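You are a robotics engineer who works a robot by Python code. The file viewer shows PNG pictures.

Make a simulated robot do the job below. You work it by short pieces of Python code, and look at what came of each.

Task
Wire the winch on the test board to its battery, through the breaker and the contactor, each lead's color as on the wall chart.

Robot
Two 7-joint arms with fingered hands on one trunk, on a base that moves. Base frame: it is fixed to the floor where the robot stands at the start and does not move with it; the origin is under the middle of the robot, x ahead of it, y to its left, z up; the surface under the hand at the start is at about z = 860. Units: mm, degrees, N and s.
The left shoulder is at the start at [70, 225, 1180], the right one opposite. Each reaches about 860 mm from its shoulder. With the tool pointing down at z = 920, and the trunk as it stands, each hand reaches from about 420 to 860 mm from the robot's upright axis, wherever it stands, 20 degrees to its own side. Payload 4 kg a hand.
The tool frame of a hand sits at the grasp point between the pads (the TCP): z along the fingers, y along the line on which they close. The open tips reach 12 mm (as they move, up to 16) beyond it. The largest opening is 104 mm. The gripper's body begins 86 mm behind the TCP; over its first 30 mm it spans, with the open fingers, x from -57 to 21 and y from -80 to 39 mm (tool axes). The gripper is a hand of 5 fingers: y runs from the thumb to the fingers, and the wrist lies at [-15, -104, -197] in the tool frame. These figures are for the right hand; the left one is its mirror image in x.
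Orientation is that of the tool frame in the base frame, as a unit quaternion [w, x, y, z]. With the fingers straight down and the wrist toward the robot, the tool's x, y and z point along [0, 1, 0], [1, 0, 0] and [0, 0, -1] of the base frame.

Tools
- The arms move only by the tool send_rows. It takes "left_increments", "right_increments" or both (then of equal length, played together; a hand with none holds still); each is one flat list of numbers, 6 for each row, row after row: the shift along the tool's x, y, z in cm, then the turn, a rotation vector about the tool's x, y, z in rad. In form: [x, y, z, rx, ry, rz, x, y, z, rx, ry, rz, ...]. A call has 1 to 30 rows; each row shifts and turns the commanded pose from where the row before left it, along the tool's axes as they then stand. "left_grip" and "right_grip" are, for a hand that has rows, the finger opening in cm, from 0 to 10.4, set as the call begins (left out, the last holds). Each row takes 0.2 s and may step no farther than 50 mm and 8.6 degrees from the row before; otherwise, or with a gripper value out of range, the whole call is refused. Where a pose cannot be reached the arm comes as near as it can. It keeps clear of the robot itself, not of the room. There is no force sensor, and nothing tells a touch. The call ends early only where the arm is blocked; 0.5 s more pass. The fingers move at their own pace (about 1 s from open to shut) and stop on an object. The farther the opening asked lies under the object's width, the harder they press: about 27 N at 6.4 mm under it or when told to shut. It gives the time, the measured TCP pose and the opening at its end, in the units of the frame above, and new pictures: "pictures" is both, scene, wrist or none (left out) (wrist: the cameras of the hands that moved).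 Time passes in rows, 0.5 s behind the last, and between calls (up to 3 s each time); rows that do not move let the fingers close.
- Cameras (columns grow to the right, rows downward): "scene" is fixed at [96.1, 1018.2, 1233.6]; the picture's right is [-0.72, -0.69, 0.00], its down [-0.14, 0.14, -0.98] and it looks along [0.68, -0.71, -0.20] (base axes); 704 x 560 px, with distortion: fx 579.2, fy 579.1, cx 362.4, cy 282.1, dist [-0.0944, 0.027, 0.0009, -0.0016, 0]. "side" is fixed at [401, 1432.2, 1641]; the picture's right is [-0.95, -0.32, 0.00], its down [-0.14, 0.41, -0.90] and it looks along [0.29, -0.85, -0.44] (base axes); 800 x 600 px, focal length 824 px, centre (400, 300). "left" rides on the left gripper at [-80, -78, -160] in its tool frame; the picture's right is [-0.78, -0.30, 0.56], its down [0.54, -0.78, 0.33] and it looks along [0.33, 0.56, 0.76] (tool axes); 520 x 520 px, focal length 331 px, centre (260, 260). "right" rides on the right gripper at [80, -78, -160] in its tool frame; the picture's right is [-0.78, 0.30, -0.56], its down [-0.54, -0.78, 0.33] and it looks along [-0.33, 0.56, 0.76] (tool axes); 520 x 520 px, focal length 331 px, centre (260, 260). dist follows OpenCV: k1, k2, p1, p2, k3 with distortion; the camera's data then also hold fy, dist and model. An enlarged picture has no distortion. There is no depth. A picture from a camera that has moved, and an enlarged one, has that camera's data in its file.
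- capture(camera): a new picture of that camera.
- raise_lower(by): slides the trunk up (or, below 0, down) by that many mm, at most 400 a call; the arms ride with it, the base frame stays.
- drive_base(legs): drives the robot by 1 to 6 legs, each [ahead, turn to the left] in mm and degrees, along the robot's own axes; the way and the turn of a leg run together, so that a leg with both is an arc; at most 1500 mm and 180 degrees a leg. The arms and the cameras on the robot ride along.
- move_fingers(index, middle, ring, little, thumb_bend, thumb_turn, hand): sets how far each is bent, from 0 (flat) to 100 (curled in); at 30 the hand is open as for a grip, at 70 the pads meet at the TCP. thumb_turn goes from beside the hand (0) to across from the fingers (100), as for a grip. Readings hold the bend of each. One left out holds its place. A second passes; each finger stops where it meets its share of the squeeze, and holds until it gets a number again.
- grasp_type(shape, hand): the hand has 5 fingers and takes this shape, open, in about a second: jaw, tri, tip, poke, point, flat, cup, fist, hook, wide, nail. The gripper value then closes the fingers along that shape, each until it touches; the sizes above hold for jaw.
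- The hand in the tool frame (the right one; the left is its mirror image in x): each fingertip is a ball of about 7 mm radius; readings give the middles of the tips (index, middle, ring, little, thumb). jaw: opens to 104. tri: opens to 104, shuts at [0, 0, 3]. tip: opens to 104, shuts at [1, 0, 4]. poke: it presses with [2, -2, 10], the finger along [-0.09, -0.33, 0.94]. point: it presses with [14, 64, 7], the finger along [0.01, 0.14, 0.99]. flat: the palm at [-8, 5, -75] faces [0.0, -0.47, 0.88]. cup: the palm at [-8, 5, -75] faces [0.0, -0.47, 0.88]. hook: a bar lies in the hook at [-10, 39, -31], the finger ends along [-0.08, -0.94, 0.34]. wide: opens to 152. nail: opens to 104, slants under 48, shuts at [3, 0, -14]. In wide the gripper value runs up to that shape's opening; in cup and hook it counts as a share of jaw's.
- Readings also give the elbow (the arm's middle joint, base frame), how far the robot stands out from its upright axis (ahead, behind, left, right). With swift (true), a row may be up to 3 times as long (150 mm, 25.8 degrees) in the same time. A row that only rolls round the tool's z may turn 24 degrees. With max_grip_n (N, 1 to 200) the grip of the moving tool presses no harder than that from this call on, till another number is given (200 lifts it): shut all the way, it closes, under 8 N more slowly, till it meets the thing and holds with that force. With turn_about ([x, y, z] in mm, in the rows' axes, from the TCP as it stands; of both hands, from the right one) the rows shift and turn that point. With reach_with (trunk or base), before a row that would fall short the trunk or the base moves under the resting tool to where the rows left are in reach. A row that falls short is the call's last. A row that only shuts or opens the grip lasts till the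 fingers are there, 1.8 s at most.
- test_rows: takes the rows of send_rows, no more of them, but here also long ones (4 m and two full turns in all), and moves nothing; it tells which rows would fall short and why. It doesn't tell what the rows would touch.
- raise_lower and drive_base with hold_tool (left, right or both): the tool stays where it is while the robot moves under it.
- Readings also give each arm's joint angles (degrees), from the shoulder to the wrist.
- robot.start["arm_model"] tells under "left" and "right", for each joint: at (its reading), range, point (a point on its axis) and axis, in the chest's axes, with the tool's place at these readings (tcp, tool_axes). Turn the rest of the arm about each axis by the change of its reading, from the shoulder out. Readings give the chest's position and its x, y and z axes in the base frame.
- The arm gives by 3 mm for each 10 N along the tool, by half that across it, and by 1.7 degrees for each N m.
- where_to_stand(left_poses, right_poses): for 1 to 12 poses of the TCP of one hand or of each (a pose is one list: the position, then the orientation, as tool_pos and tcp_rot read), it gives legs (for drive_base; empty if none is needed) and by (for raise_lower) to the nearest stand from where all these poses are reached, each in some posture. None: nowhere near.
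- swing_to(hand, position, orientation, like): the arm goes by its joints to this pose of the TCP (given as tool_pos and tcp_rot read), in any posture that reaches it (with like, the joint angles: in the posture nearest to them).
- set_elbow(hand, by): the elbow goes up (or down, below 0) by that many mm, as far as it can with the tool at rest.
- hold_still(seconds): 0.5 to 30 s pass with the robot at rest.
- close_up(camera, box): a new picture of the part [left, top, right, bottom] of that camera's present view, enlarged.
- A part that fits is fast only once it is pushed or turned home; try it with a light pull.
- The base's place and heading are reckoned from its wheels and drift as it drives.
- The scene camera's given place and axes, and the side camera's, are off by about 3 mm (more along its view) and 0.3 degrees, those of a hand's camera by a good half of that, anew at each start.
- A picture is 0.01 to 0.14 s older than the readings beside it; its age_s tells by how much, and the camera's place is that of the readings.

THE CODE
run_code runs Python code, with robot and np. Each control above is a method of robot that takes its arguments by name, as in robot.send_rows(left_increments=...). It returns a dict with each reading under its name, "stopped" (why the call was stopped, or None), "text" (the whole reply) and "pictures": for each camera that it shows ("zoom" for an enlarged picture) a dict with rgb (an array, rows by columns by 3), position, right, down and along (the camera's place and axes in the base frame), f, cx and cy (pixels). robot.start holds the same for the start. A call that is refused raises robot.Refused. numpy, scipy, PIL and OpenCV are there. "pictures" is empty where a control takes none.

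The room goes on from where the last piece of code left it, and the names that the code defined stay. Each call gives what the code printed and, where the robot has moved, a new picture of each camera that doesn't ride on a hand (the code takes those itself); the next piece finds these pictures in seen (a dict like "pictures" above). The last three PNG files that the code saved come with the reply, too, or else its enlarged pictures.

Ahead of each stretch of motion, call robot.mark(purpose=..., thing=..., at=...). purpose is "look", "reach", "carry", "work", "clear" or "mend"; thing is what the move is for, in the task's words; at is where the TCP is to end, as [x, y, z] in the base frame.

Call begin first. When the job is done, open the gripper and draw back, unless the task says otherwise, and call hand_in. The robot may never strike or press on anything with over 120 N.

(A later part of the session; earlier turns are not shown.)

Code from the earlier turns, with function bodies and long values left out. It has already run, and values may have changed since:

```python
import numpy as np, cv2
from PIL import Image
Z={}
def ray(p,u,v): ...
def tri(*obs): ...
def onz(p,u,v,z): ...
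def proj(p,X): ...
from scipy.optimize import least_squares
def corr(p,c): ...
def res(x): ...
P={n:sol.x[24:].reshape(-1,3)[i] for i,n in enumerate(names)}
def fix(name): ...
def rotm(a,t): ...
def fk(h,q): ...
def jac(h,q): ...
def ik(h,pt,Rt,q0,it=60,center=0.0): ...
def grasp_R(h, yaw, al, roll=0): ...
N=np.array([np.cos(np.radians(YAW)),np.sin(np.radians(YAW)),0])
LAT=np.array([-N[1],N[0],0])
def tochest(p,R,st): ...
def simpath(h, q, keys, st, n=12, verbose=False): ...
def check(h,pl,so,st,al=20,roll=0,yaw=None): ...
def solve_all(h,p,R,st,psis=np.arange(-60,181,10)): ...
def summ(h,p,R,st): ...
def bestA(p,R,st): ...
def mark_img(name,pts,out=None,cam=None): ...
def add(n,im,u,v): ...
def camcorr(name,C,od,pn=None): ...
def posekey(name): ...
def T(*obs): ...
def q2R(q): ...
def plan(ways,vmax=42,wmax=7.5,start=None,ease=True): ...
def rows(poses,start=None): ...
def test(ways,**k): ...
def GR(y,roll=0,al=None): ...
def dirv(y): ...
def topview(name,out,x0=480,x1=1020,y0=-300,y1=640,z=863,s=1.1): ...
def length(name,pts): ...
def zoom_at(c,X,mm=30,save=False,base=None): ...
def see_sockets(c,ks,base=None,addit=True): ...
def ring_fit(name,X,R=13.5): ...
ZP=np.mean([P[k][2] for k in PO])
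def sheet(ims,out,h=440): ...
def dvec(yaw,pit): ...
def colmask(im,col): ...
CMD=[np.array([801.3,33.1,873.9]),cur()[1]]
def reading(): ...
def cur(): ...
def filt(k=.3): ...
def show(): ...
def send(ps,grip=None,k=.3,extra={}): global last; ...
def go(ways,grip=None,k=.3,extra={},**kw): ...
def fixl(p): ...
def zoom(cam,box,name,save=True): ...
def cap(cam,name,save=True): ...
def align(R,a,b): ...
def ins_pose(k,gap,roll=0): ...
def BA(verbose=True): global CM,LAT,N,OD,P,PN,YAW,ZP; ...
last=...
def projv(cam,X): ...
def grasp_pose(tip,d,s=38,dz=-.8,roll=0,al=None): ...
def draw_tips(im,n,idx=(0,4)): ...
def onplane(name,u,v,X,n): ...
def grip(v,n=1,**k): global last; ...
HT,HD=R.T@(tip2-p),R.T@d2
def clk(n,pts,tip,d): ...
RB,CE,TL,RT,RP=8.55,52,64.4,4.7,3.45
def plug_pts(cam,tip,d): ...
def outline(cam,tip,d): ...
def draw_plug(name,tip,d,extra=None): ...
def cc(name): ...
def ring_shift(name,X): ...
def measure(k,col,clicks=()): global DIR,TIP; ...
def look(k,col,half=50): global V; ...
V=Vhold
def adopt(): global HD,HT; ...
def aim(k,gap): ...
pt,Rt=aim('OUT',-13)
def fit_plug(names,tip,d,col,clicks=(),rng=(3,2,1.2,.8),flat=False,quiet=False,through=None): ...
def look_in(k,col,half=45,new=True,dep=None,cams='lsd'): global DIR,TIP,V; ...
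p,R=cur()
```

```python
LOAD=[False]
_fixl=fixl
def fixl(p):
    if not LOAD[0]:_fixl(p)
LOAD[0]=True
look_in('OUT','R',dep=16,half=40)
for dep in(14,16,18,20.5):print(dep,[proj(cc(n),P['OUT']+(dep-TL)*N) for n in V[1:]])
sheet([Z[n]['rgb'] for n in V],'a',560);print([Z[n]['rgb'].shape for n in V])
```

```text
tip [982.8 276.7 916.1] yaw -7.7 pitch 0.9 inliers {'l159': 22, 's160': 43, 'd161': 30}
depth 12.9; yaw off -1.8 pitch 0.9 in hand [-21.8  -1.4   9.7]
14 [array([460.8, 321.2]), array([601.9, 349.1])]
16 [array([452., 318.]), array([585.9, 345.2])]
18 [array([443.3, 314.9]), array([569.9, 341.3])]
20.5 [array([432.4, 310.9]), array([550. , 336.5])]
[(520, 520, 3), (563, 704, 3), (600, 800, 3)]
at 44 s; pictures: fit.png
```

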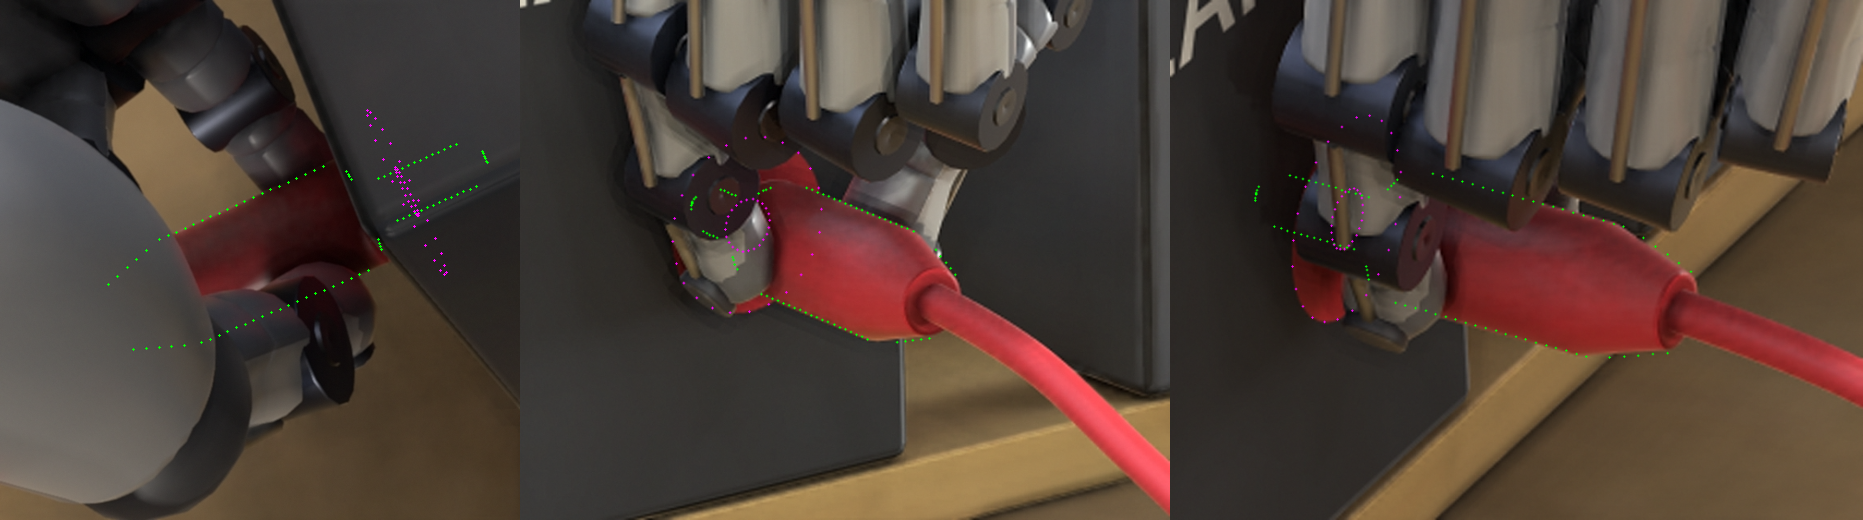

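```python
p,R=cur();send([(p,R),(p,R),(p+2*N,R),(p+4*N,R)],grip=0.0,k=0,extra=dict(max_grip_n=27));print(last['left_fingertips'],last['t']);look_in('OUT','R',dep=16,half=40)
```

```text
tcp [958.5 281.4 919.2] open 9.4 q [14.6, 42.7, -17.2, 76.4, 5.3, -86.1, 119.8] elbow [605.9, 312.9, 1155.2] chest z 1389.5 stopped None
  reading - aim [-5.   0.9 -0.6] [0.3 0.3 0.1]
[[-0.1, 12.6, 3.7], [8.0, -2.6, -60.0], [24.9, -4.7, -65.0], [37.1, -6.2, -69.8], [1.9, -12.1, 2.2]] 45.2
tip [989.9 276.2 916.3] yaw -6.5 pitch 1.1 inliers {'l162': 12, 's163': 34, 'd164': 30}
depth 20.0; yaw off -0.6 pitch 1.1 in hand [-24.9  -1.2  10.3]
at 45 s; pictures: scene, side, fit.png
```

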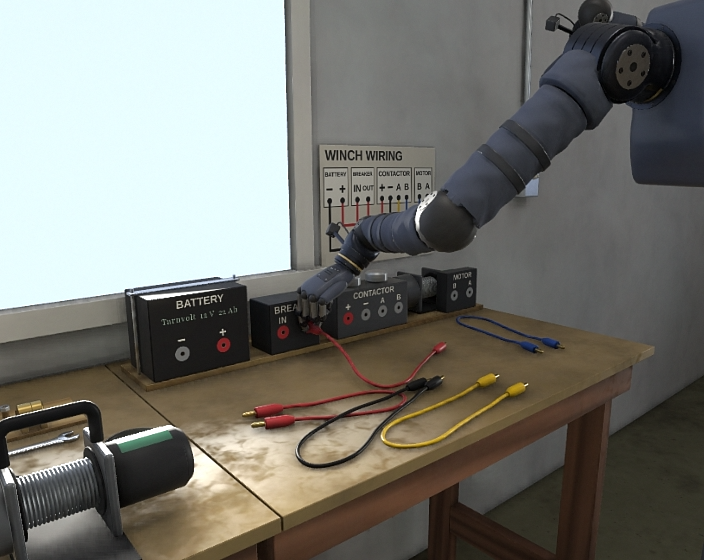

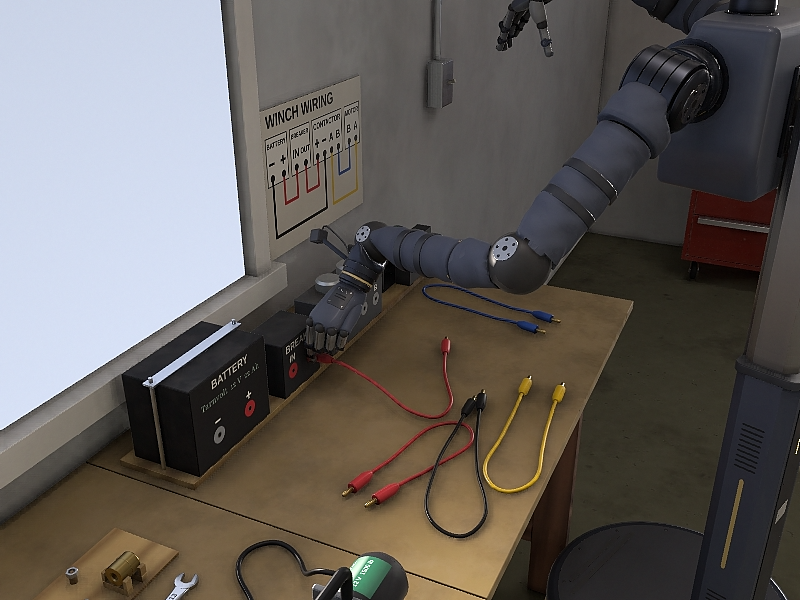

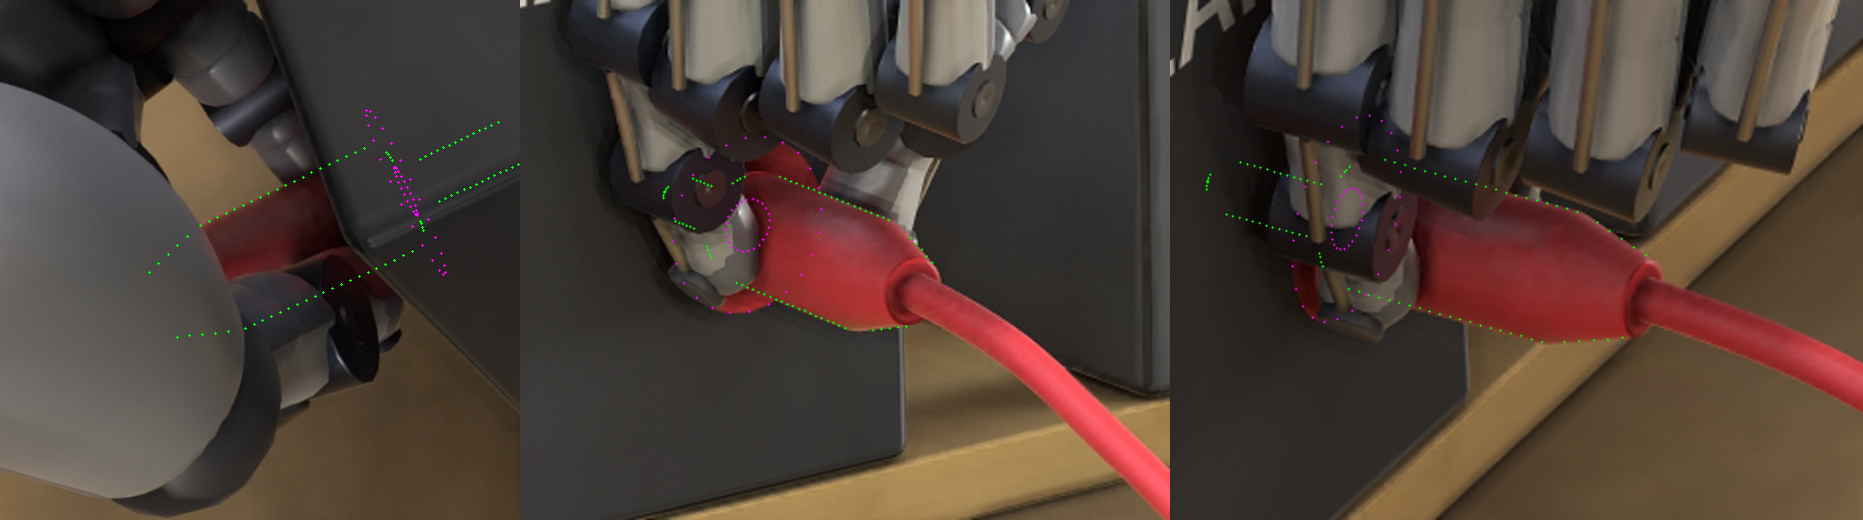

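```python
p,R=cur();send([(p-3.5*N,R),(p-7.5*N,R)],grip=0.0,k=0,extra=dict(max_grip_n=8));print(last['left_fingertips'],last['t']);look_in('OUT','R',dep=20,half=40)
zoom('side',[200,230,640,560],'d11',save=False);topview('d11','top')
```

```text
tcp [956.5 281.8 918.8] open 11.3 q [13.4, 43.2, -16.7, 77.8, 5.3, -86.1, 120.2] elbow [601.5, 318.2, 1155.7] chest z 1390.1 stopped None
  reading - aim [ 0.5  0.6 -1. ] [ 0.1  0.1 -0.2]
[[-0.1, 12.6, 3.7], [8.0, -2.6, -60.0], [24.9, -4.7, -65.0], [36.2, -5.1, -70.7], [-1.0, -13.9, 2.9]] 46.1
tip [989.2 276.5 915.7] yaw -6.0 pitch -0.7 inliers {'l165': 12, 's166': 36, 'd167': 28}
depth 19.3; yaw off -0.1 pitch -0.7 in hand [-31.3  -0.9  12.7]
at 46 s; pictures: scene, side, fit.png, top.png
```

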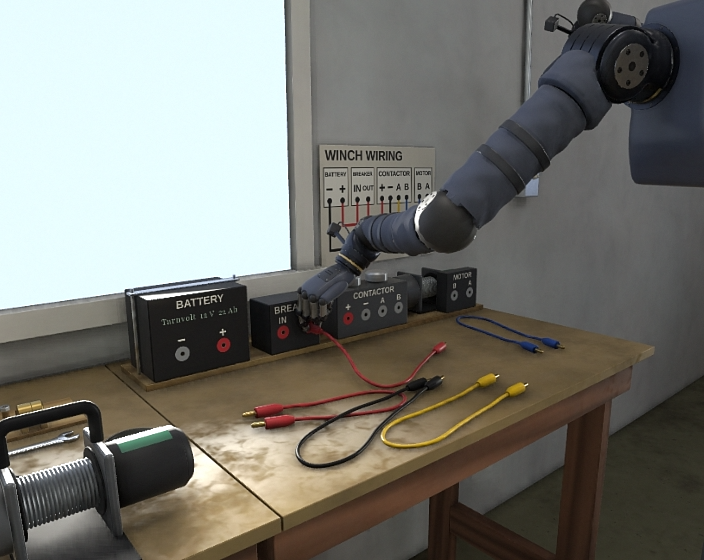

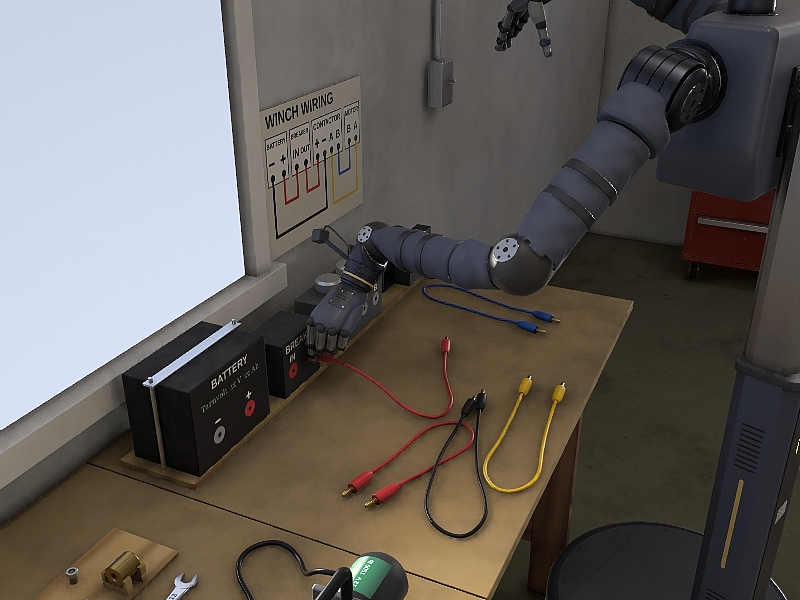

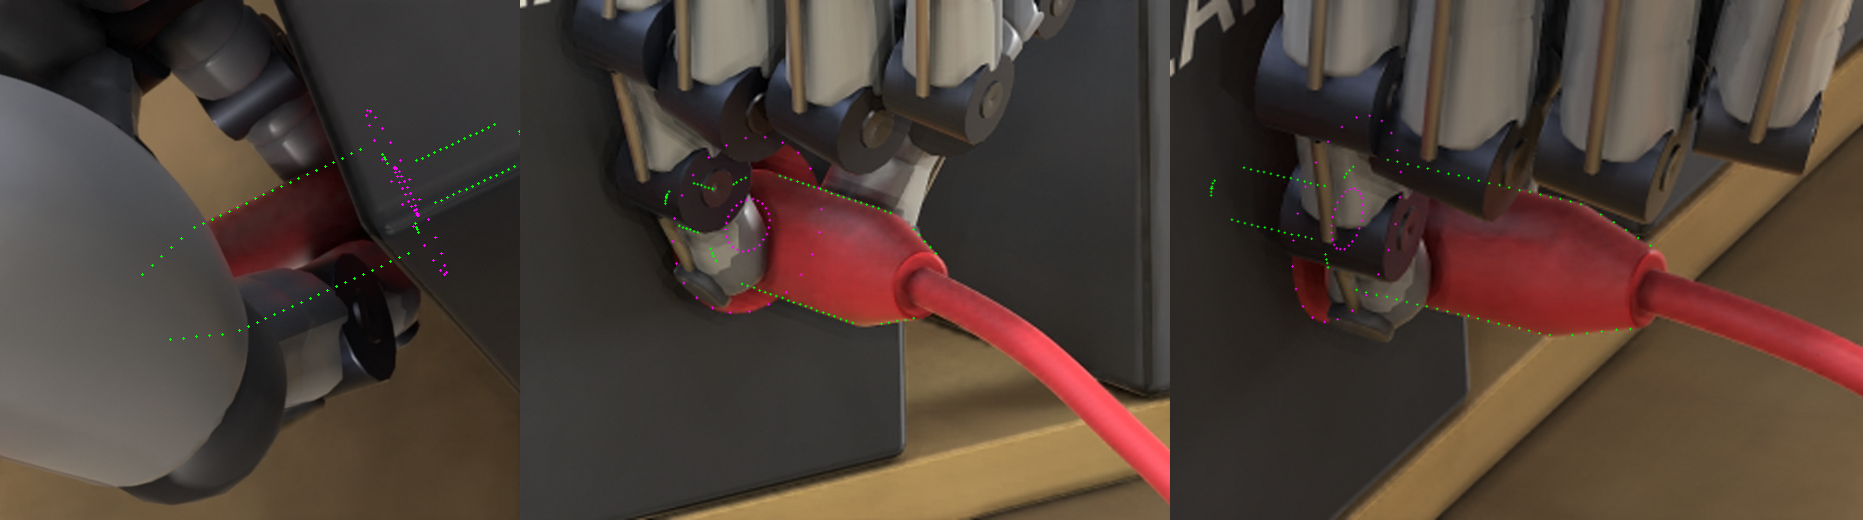

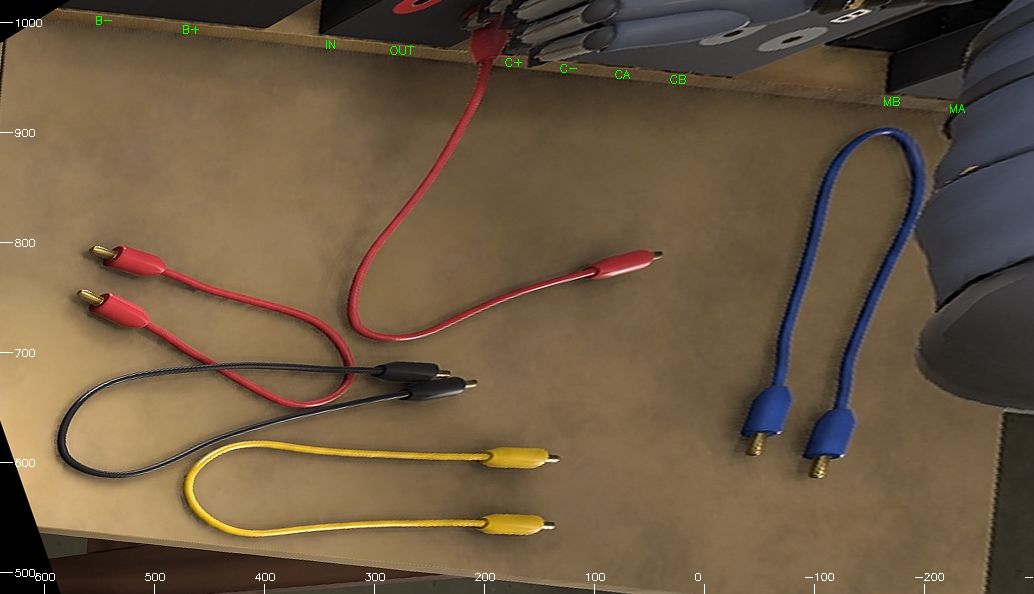

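```python
LOAD[0]=False
def find(col,c,yaw,cams='sd',half=50,rng=(6,4,3,2,1.2,.8)):
    global V
    c=np.array([c[0],c[1],ZP]);V=[v for v in [zoom_at(k,c,half) for k in cams] if v]
    t,d=fit_plug(V,c+32*dirv(yaw),dirv(yaw),col,rng=rng,flat=True);sheet([draw_plug(n,t,d) for n in V],'fit',480);return t,d
tip,d=find('R',(776,80),-75)
```

```text
tip [785.2  53.4 869.6] yaw -75.6 pitch 0.1 inliers {'s168': 53, 'd169': 43}
at 46 s; pictures: fit.png
```

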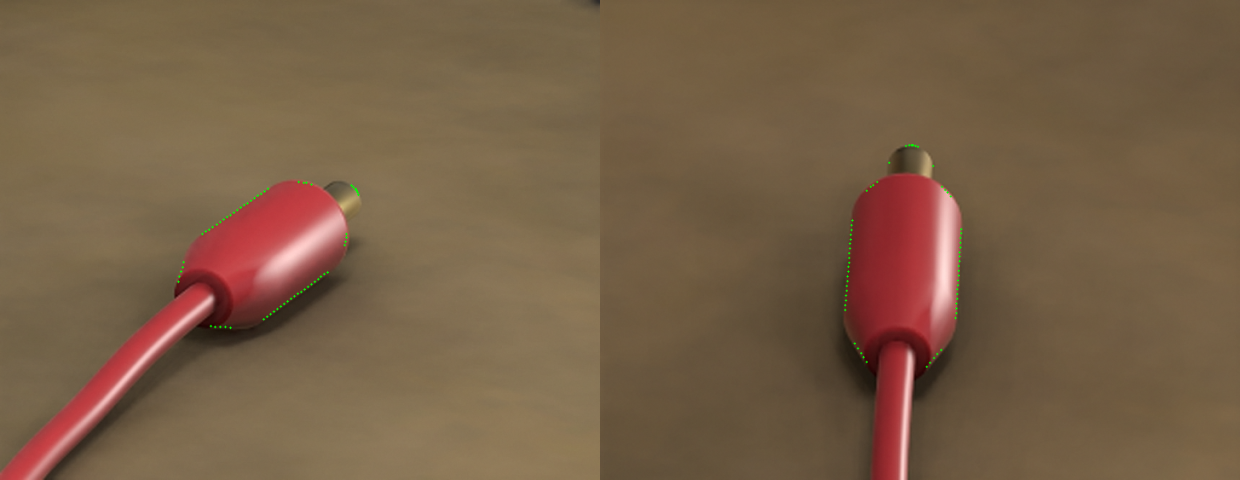

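```python
def release(op=3.8,back=14,up=30):
    p,R=cur();e=p-back*N+[0,0,up]
    robot.mark(purpose='clear',thing='plug in its socket',at=[float(v) for v in e])
    send([(p,R)]+plan([(e,R)],vmax=16,ease=False),grip=op,extra=dict(max_grip_n=12))
def hover(tip,d,thing,via=(),h=24,s=42,op=None,roll=0,yaw_add=0):
    pg,Rg=grasp_pose(tip,d,s=s,roll=roll)
    robot.mark(purpose='reach',thing=thing,at=[float(v) for v in pg])
    W=list(via)+[(pg+[0,0,h+25],Rg),(pg+[0,0,h],Rg)]
    r=robot.test_rows(left_increments=rows(plan(W,vmax=40)[:30]))
    if 'every row' not in r['text']:print(r['text']);return False
    go(W,vmax=40,grip=op);return True
def refine(tip,d,col,cams='l'):
    global V
    V=[v for v in [zoom_at(k,tip-30*d,45) for k in cams] if v]
    t,dd=fit_plug(V,tip,d,col,rng=(4,3,2,1.2,.8),flat=True);sheet([draw_plug(n,t,dd) for n in V]+[Z[zoom_at('s',tip-30*d,70)]['rgb']],'fit',480);print('moved by',t-tip);return t,dd
release();hover(tip,d,"first red lead's other plug")
tip,d=refine(tip,d,'R');look_in('OUT','R',dep=20,cams='sd');Image.open('fit.png').save('b.png');tip,d=refine(tip,d,'R')
```

```text
tcp [940.3 282.6 949.3] open 36.9 q [9.9, 45.8, -13.8, 86.4, 7.0, -91.5, 120.3] elbow [589.6, 333.4, 1163.1] chest z 1390.1 stopped None
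  reading - aim [-1.8 -0.1 -0.5] [ 0.2 -0.3 -0.1]
tcp [774.4  96.4 897.8] open 36.9 q [-16.4, 54.4, -28.3, 115.0, -6.5, -51.7, 105.8] elbow [513.6, 402.2, 1196.8] chest z 1390.5 stopped None
  reading - aim [0. 1. 1.] [-0.2  0.  -0.1]
tip [786.4  53.7 869.8] yaw -75.5 pitch -0.0 inliers {'l170': 85}
moved by [1.2 0.3 0.2]
tip [989.9 276.7 915.9] yaw -5.0 pitch -0.1 inliers {'s172': 36, 'd173': 46}
depth 19.9; yaw off 0.9 pitch -0.1 in hand [107.9 253.7 -59.6]
tip [786.3  53.7 869.8] yaw -75.6 pitch -0.0 inliers {'l174': 87}
moved by [-0. -0.  0.]
at 51 s; pictures: scene, side, b.png, fit.png
```

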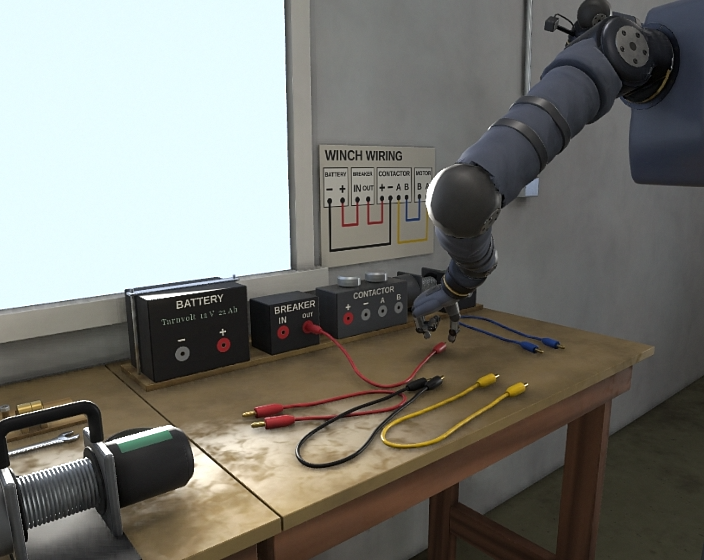

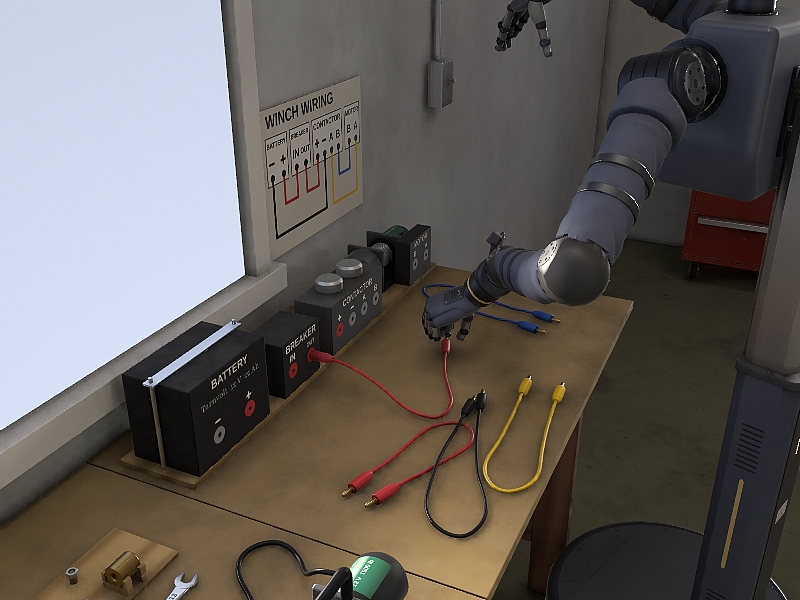

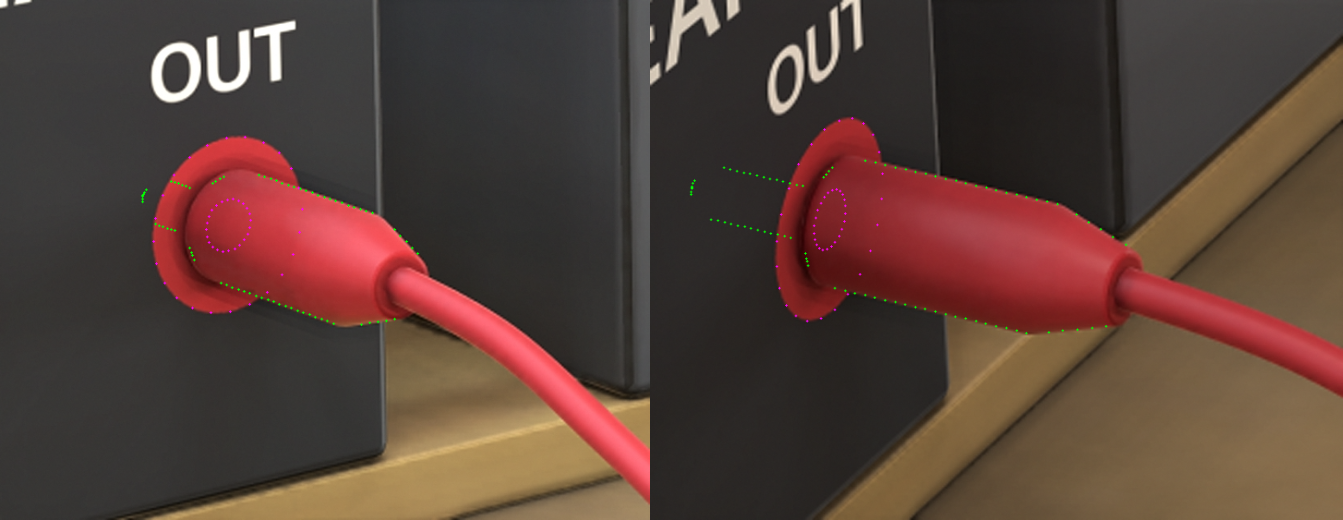

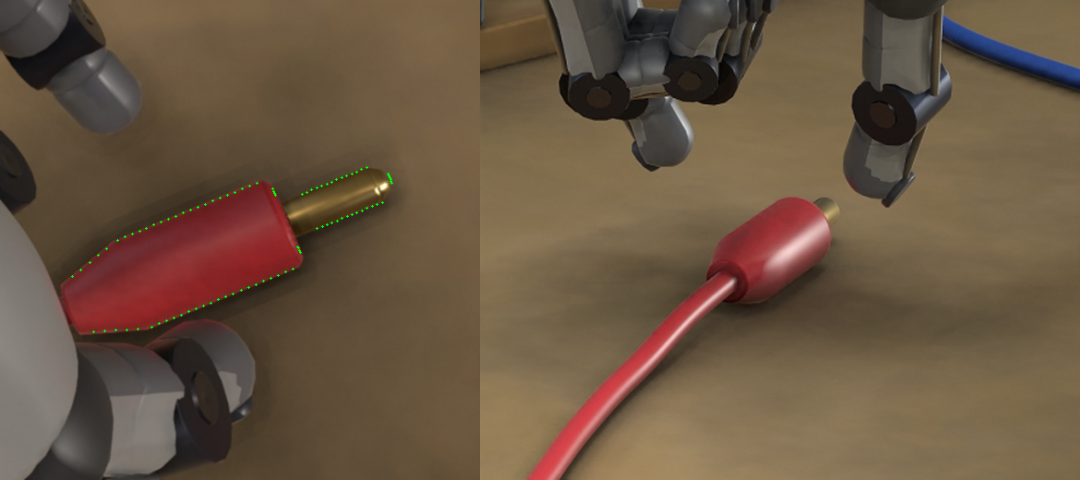

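```python
def take(tip,d,col,s=42,dz=-1.2,roll=0,force=12):
    global HT,HD,V
    pg,Rg=grasp_pose(tip,d,s=s,dz=dz,roll=roll)
    go([(pg,Rg)],vmax=12);grip(0.0,max_grip_n=force)
    V=[v for v in [zoom_at(c,pg,42) for c in 'lsd'] if v];t2,d2=fit_plug(V[:1],tip,d,col,flat=True);sheet([draw_tips(draw_plug(n,t2,d2),n) for n in V],'fit',500)
    p,R=cur();HT,HD=R.T@(t2-p),R.T@d2;print('in hand',HT,HD*100)
take(tip,d,'R')
```

```text
tcp [776.1  96.3 873.2] open 36.8 q [-15.6, 51.2, -29.3, 110.1, -8.7, -48.8, 105.4] elbow [506.8, 388.8, 1177.4] chest z 1390.5 stopped None
  reading - aim [0.6 0.6 0.8] [-0.2  0.  -0.1]
tcp [775.7  96.2 873.2] open 22.1 q [-15.7, 51.2, -29.2, 110.2, -8.8, -48.9, 105.4] elbow [506.8, 388.8, 1177.4] chest z 1390.5 stopped None
[[-1.9, 17.5, 4.2], [8.2, -4.3, -47.6], [25.0, -7.1, -54.7], [37.5, -9.9, -62.0], [-1.3, -20.9, 2.5]] [61.0, 93.0, 95.0, 96.0, 60.0, 100.0] 53.2
tip [785.3  53.  869.8] yaw -75.6 pitch -0.0 inliers {'l176': 80}
in hand [-40.3  -1.4  17.8] [-93.9   0.   34.4]
at 53 s; pictures: scene, side, fit.png
```

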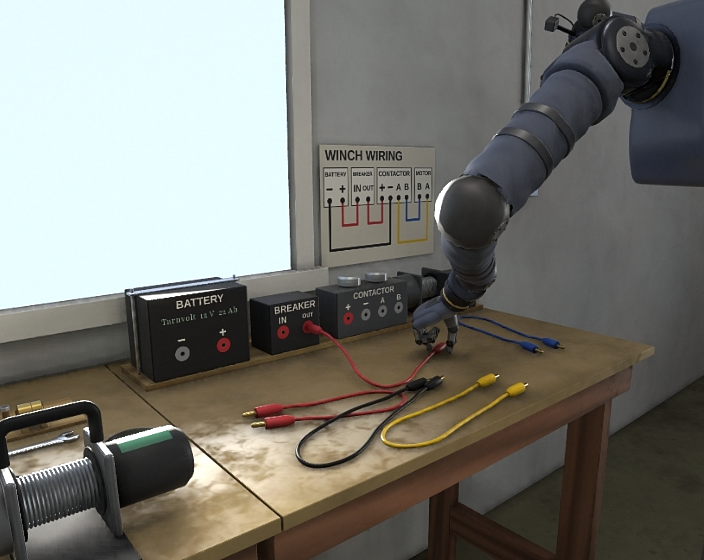

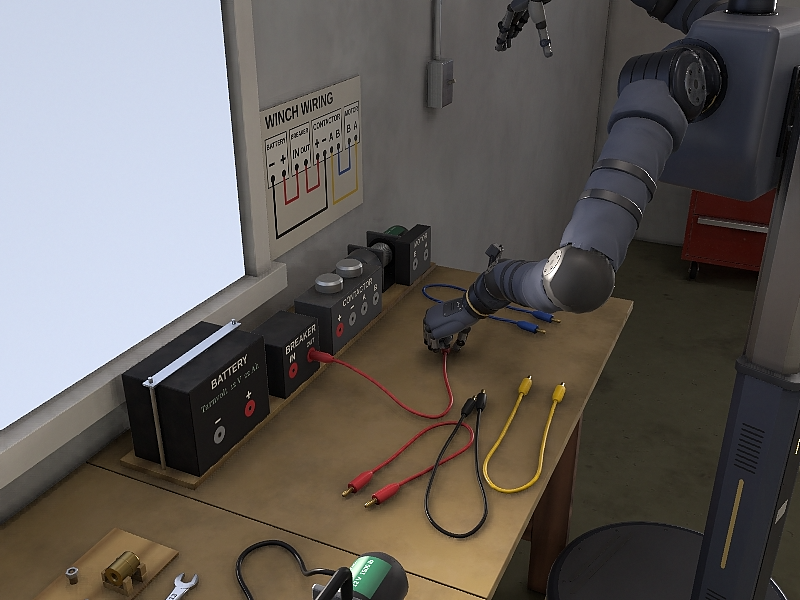

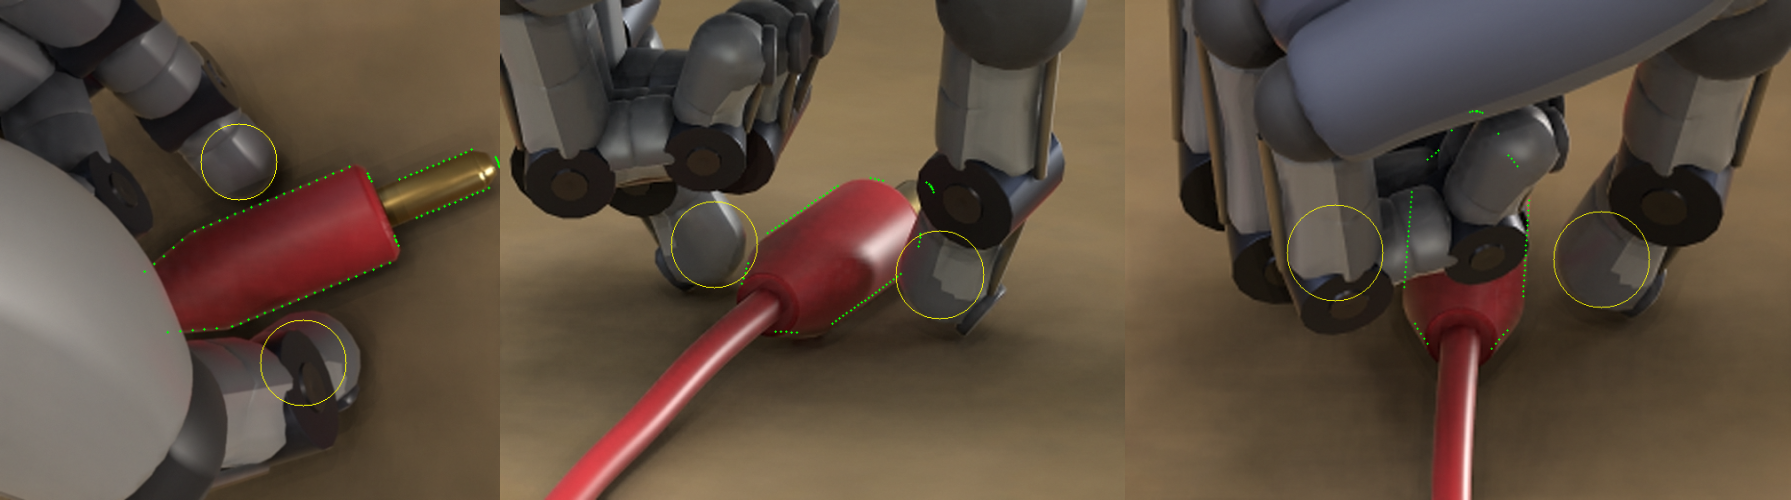

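```python
def hold_check(tip,d,col):
    global HT,HD,V
    p,R=cur();print(last['left_fingertips'],last['left_bend'],last['t'])
    V=[v for v in [zoom_at(c,p,45) for c in 'lsd'] if v];t2,d2=fit_plug(V[:1],tip,d,col,flat=True);sheet([draw_tips(draw_plug(n,t2,d2),n) for n in V],'fit',500)
    HT,HD=R.T@(t2-p),R.T@d2;print('in hand',HT,HD*100)
p,R=cur();send([(p+[0,0,1.0],R),(p+[0,0,1.0],R)],grip=0.0,k=.15);hold_check(tip,d,'R')
```

```text
tcp [776.3  96.7 873.3] open 8.5 q [-15.6, 51.3, -29.2, 110.1, -8.5, -48.9, 105.3] elbow [510.0, 391.3, 1182.0] chest z 1390.4 stopped None
  reading - aim [ 0.6  0.8 -0.4] [-0.1  0.2  0. ]
[[-0.5, 10.0, 4.7], [9.0, -4.0, -50.4], [24.9, -7.0, -58.1], [36.7, -8.0, -63.8], [0.6, -16.4, 3.6]] [67.0, 95.0, 97.0, 98.0, 64.0, 100.0] 54.1
tip [782.1  52.6 869.8] yaw -79.1 pitch -0.0 inliers {'l179': 68}
in hand [-39.7  -4.7  18.6] [-93.7  -6.   34.3]
at 54 s; pictures: scene, side, fit.png
```

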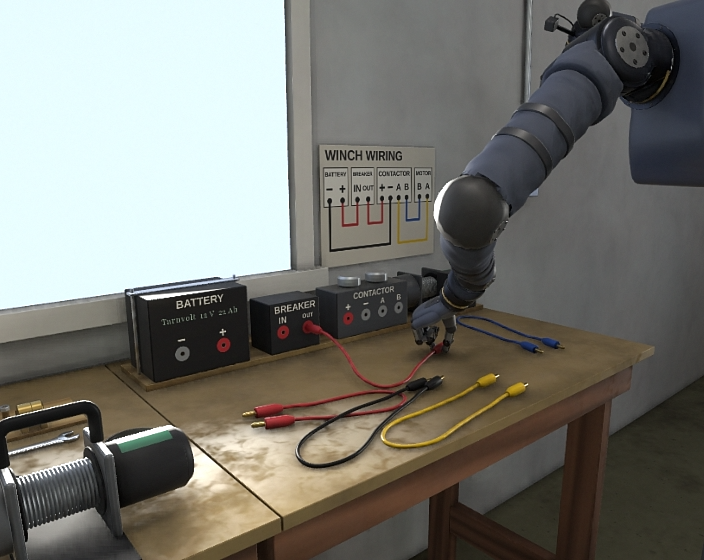

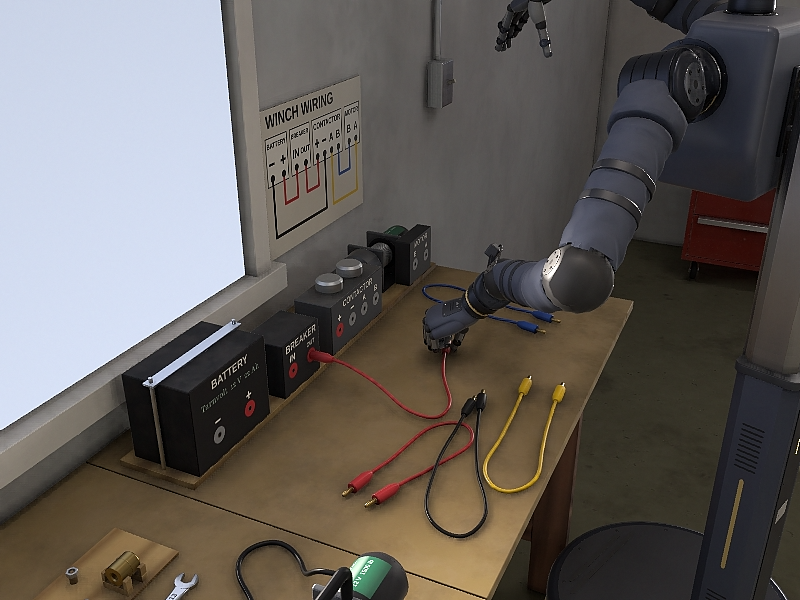

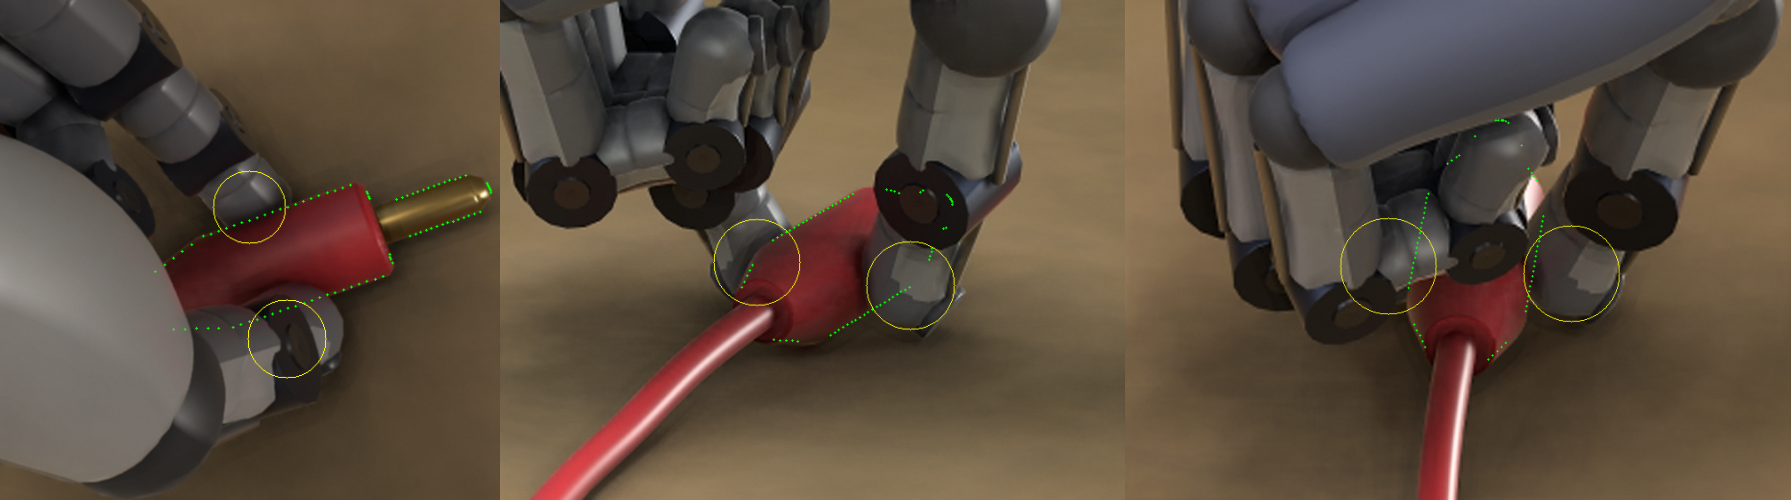

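```python
def carry(k,col,thing,via=(),gap=11,roll=0,lift=28,vmax=36,wmax=7.5):
    pt,Rt=ins_pose(k,gap,roll);p,R=cur()
    robot.mark(purpose='carry',thing=thing,at=[float(v) for v in pt])
    W=[(p+[0,0,lift],R)]+list(via)+[(pt-18*N+[0,0,3],Rt),(pt,Rt)]
    ps=plan(W,vmax=vmax,wmax=wmax);print(len(ps),'rows')
    r=robot.test_rows(left_increments=rows(ps if len(ps)<=30 else ps[1::2]+[ps[-1]]))
    if 'every row' not in r['text']:print(r['text']);return False
    send(ps);print(last['left_fingertips'],last['t']);look(k,col);return True
carry('C+','R','first red lead to contactor +')
```

```text
14 rows
tcp [906.  178.9 919.8] open 7.4 q [9.8, 28.9, -15.1, 89.9, -10.9, -99.0, 127.8] elbow [568.9, 259.6, 1107.7] chest z 1390.1 stopped None
  reading - aim [ 1.1 -2.7  0. ] [0.2 0.2 0. ]
[[-0.9, 10.0, 5.0], [8.0, -3.1, -58.0], [25.5, -5.2, -64.6], [37.2, -5.9, -70.5], [-0.7, -16.1, 3.3]] 57.3
ring shifts [([-2.4, -1.3], 0.49), ([-0.1, 0.0], 0.65), ([0.0, -0.1], 0.71)]
tip [947.5 171.7 919.7] yaw -4.4 pitch 3.5 inliers {'l182': 63, 's183': 48, 'd184': 64}
tip to socket: along -11.5 left -3.3 up 3.8; yaw off 1.5 pitch 3.5 in hand [-40.   -7.2  14.7] [-95.8  -3.4  28.4]
at 58 s; pictures: scene, side, fit.png
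```

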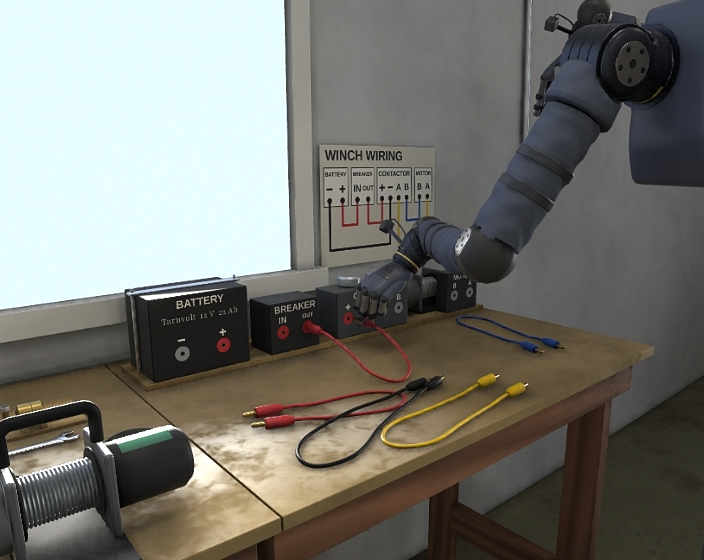

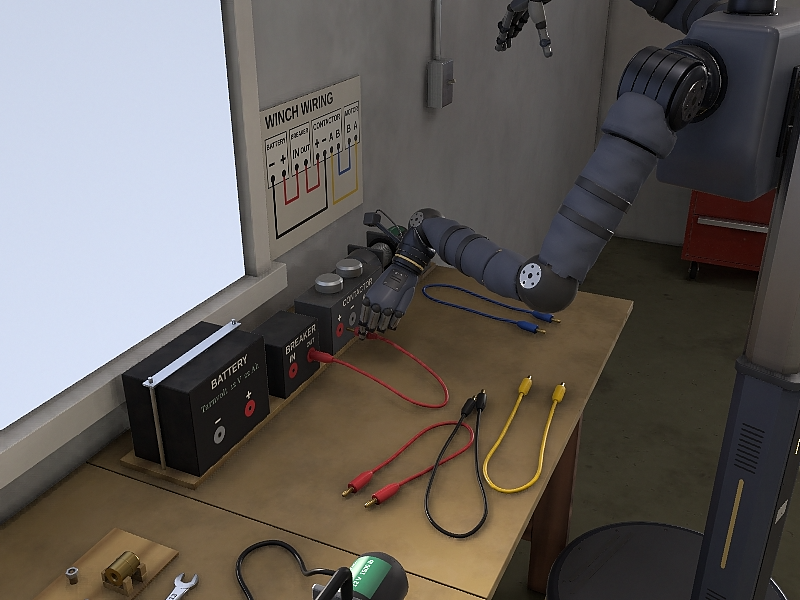

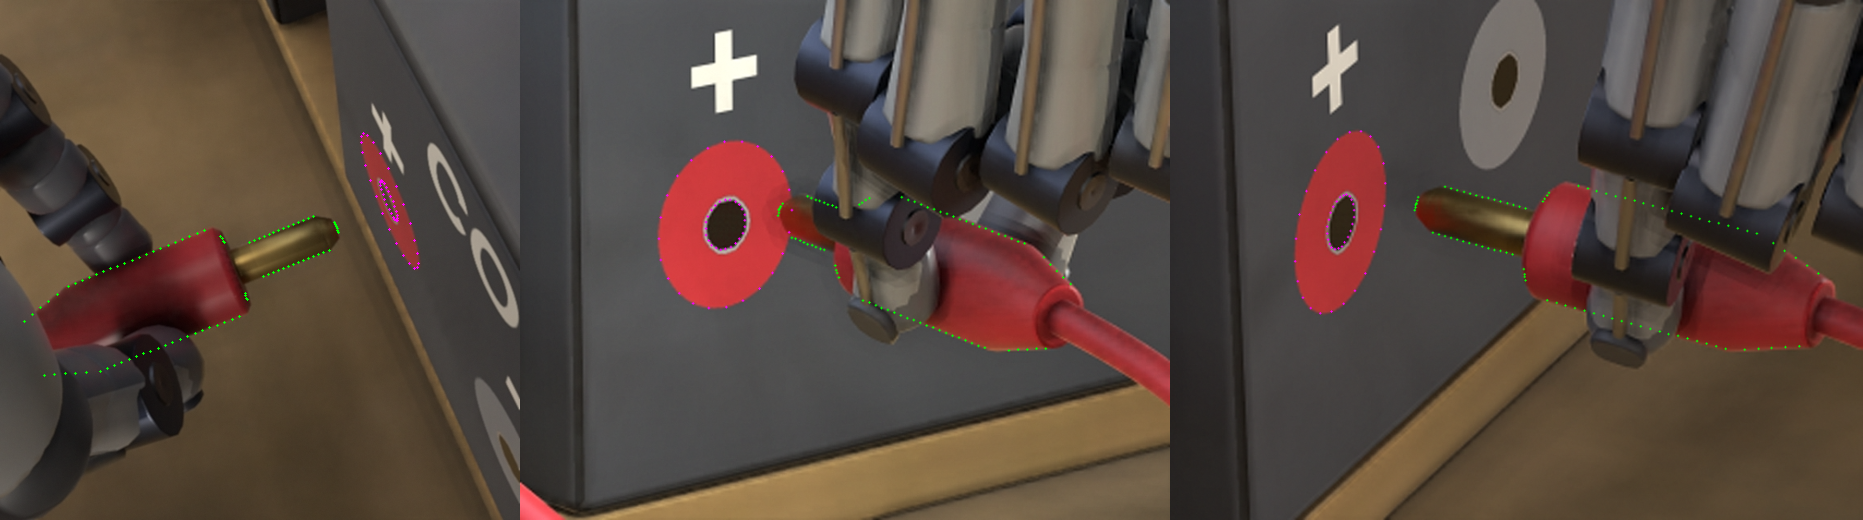

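```python
def close_in(k,col,gap=2.5):
    adopt();go([aim(k,gap)],vmax=7,k=0);print(last['left_fingertips'],last['t']);look(k,col)
close_in('C+','R')
```

```text
tcp [914.8 181.9 919.5] open 7.4 q [12.6, 29.3, -15.1, 86.5, -8.7, -99.0, 123.5] elbow [582.0, 253.3, 1109.9] chest z 1390.1 stopped None
  reading - aim [-0.  -2.4  0.8] [0.1 0.2 0.1]
[[-0.9, 10.0, 5.0], [8.0, -3.1, -58.0], [25.5, -5.2, -64.6], [37.2, -5.9, -70.5], [-0.7, -16.1, 3.3]] 58.8
ring shifts [([-1.3, -0.5], 0.32), ([-0.2, 0.0], 0.52), ([0.0, -0.1], 0.64)]
tip [956.9 174.7 916. ] yaw -5.7 pitch 0.6 inliers {'l185': 62, 's186': 51, 'd187': 62}
tip to socket: along -2.5 left 0.6 up 0.1; yaw off 0.2 pitch 0.6 in hand [-40.1  -6.7  14.6] [-96.1  -3.   27.3]
at 59 s; pictures: scene, side, fit.png
```

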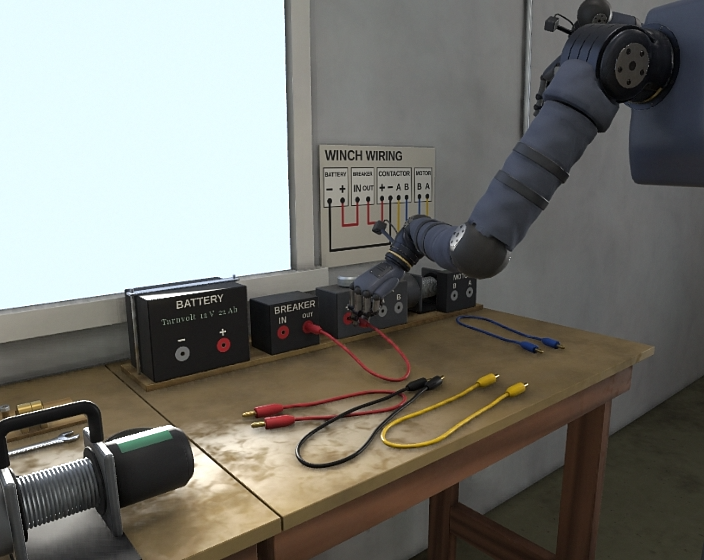

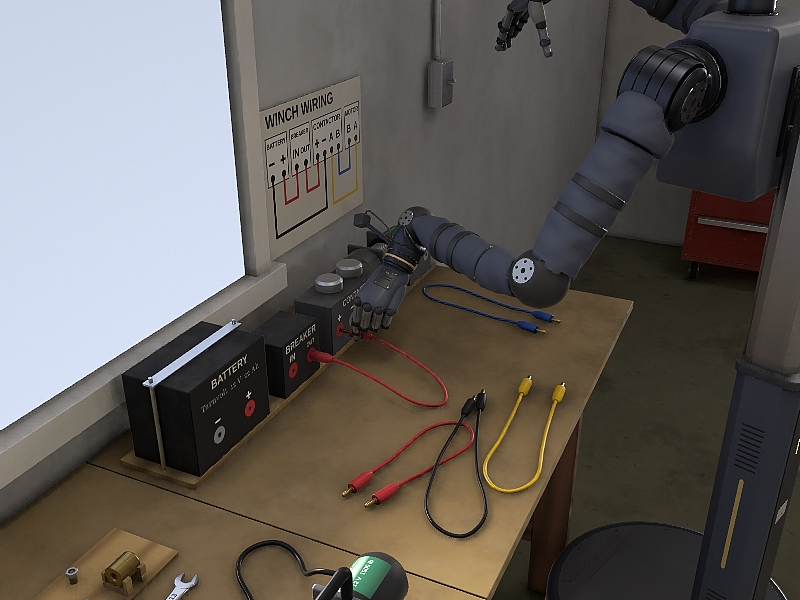

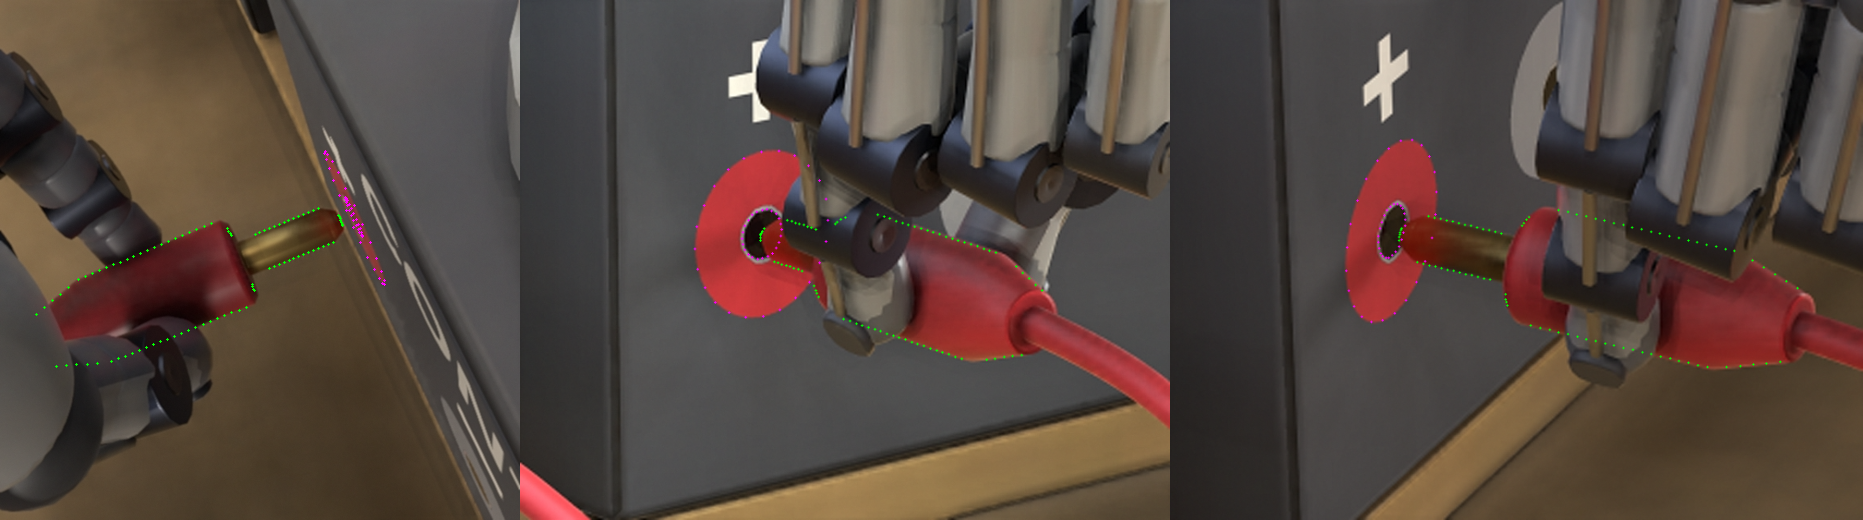

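```python
def push(k,col,thing,d1=9,d2=27,up=1.2):
    adopt();pt,Rt=aim(k,-d1);robot.mark(purpose='work',thing=thing,at=[float(v) for v in pt+(20-d1)*N])
    e0=reading()[0]-CMD[0]
    go([(pt,Rt)],vmax=5,k=0,ease=False)
    lag=-(reading()[0]-CMD[0]-e0)@N;print('lag',round(lag,1))
    if lag<4.5:
        p,R=cur();send([(p+(d2-d1)*s*N+[0,0,up*min(1,2*s)],R) for s in (.1,.35,.6,.82,1)],grip=0.0,k=0,extra=dict(max_grip_n=27))
        print('lag',round(-(reading()[0]-CMD[0]-e0)@N,1))
    LOAD[0]=True;print(last['left_fingertips'],last['t']);look_in(k,col,dep=18 if lag<4.5 else 2,half=42);LOAD[0]=False
    return -(reading()[0]-CMD[0]-e0)@N
lag=push('C+','R','first red lead into contactor +')
```

```text
tcp [924.9 182.6 920.5] open 7.6 q [14.7, 29.0, -15.4, 83.6, -8.4, -98.1, 122.2] elbow [587.7, 250.0, 1112.6] chest z 1389.6 stopped None
  reading - aim [-1.3 -0.1  1.5] [ 0.1  0.  -0. ]
lag 1.5
tcp [935.7 179.7 919.2] open 6.5 q [17.4, 28.2, -15.7, 79.8, -8.6, -97.4, 121.3] elbow [600.1, 240.7, 1116.7] chest z 1389.5 stopped None
  reading - aim [-8.4 -1.1 -1. ] [0.3 0.8 0.2]
lag 8.5
[[-0.8, 10.4, 4.3], [7.8, -3.1, -58.2], [25.5, -5.2, -64.6], [37.2, -6.3, -70.7], [0.8, -14.0, 3.7]] 61.3
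tip [972.8 172.1 916.2] yaw -7.4 pitch 1.5 inliers {'l188': 36, 's189': 31, 'd190': 20}
depth 13.7; yaw off -1.6 pitch 1.5 in hand [-27.1  -6.7  11.8]
at 61 s; pictures: scene, side, fit.png
```

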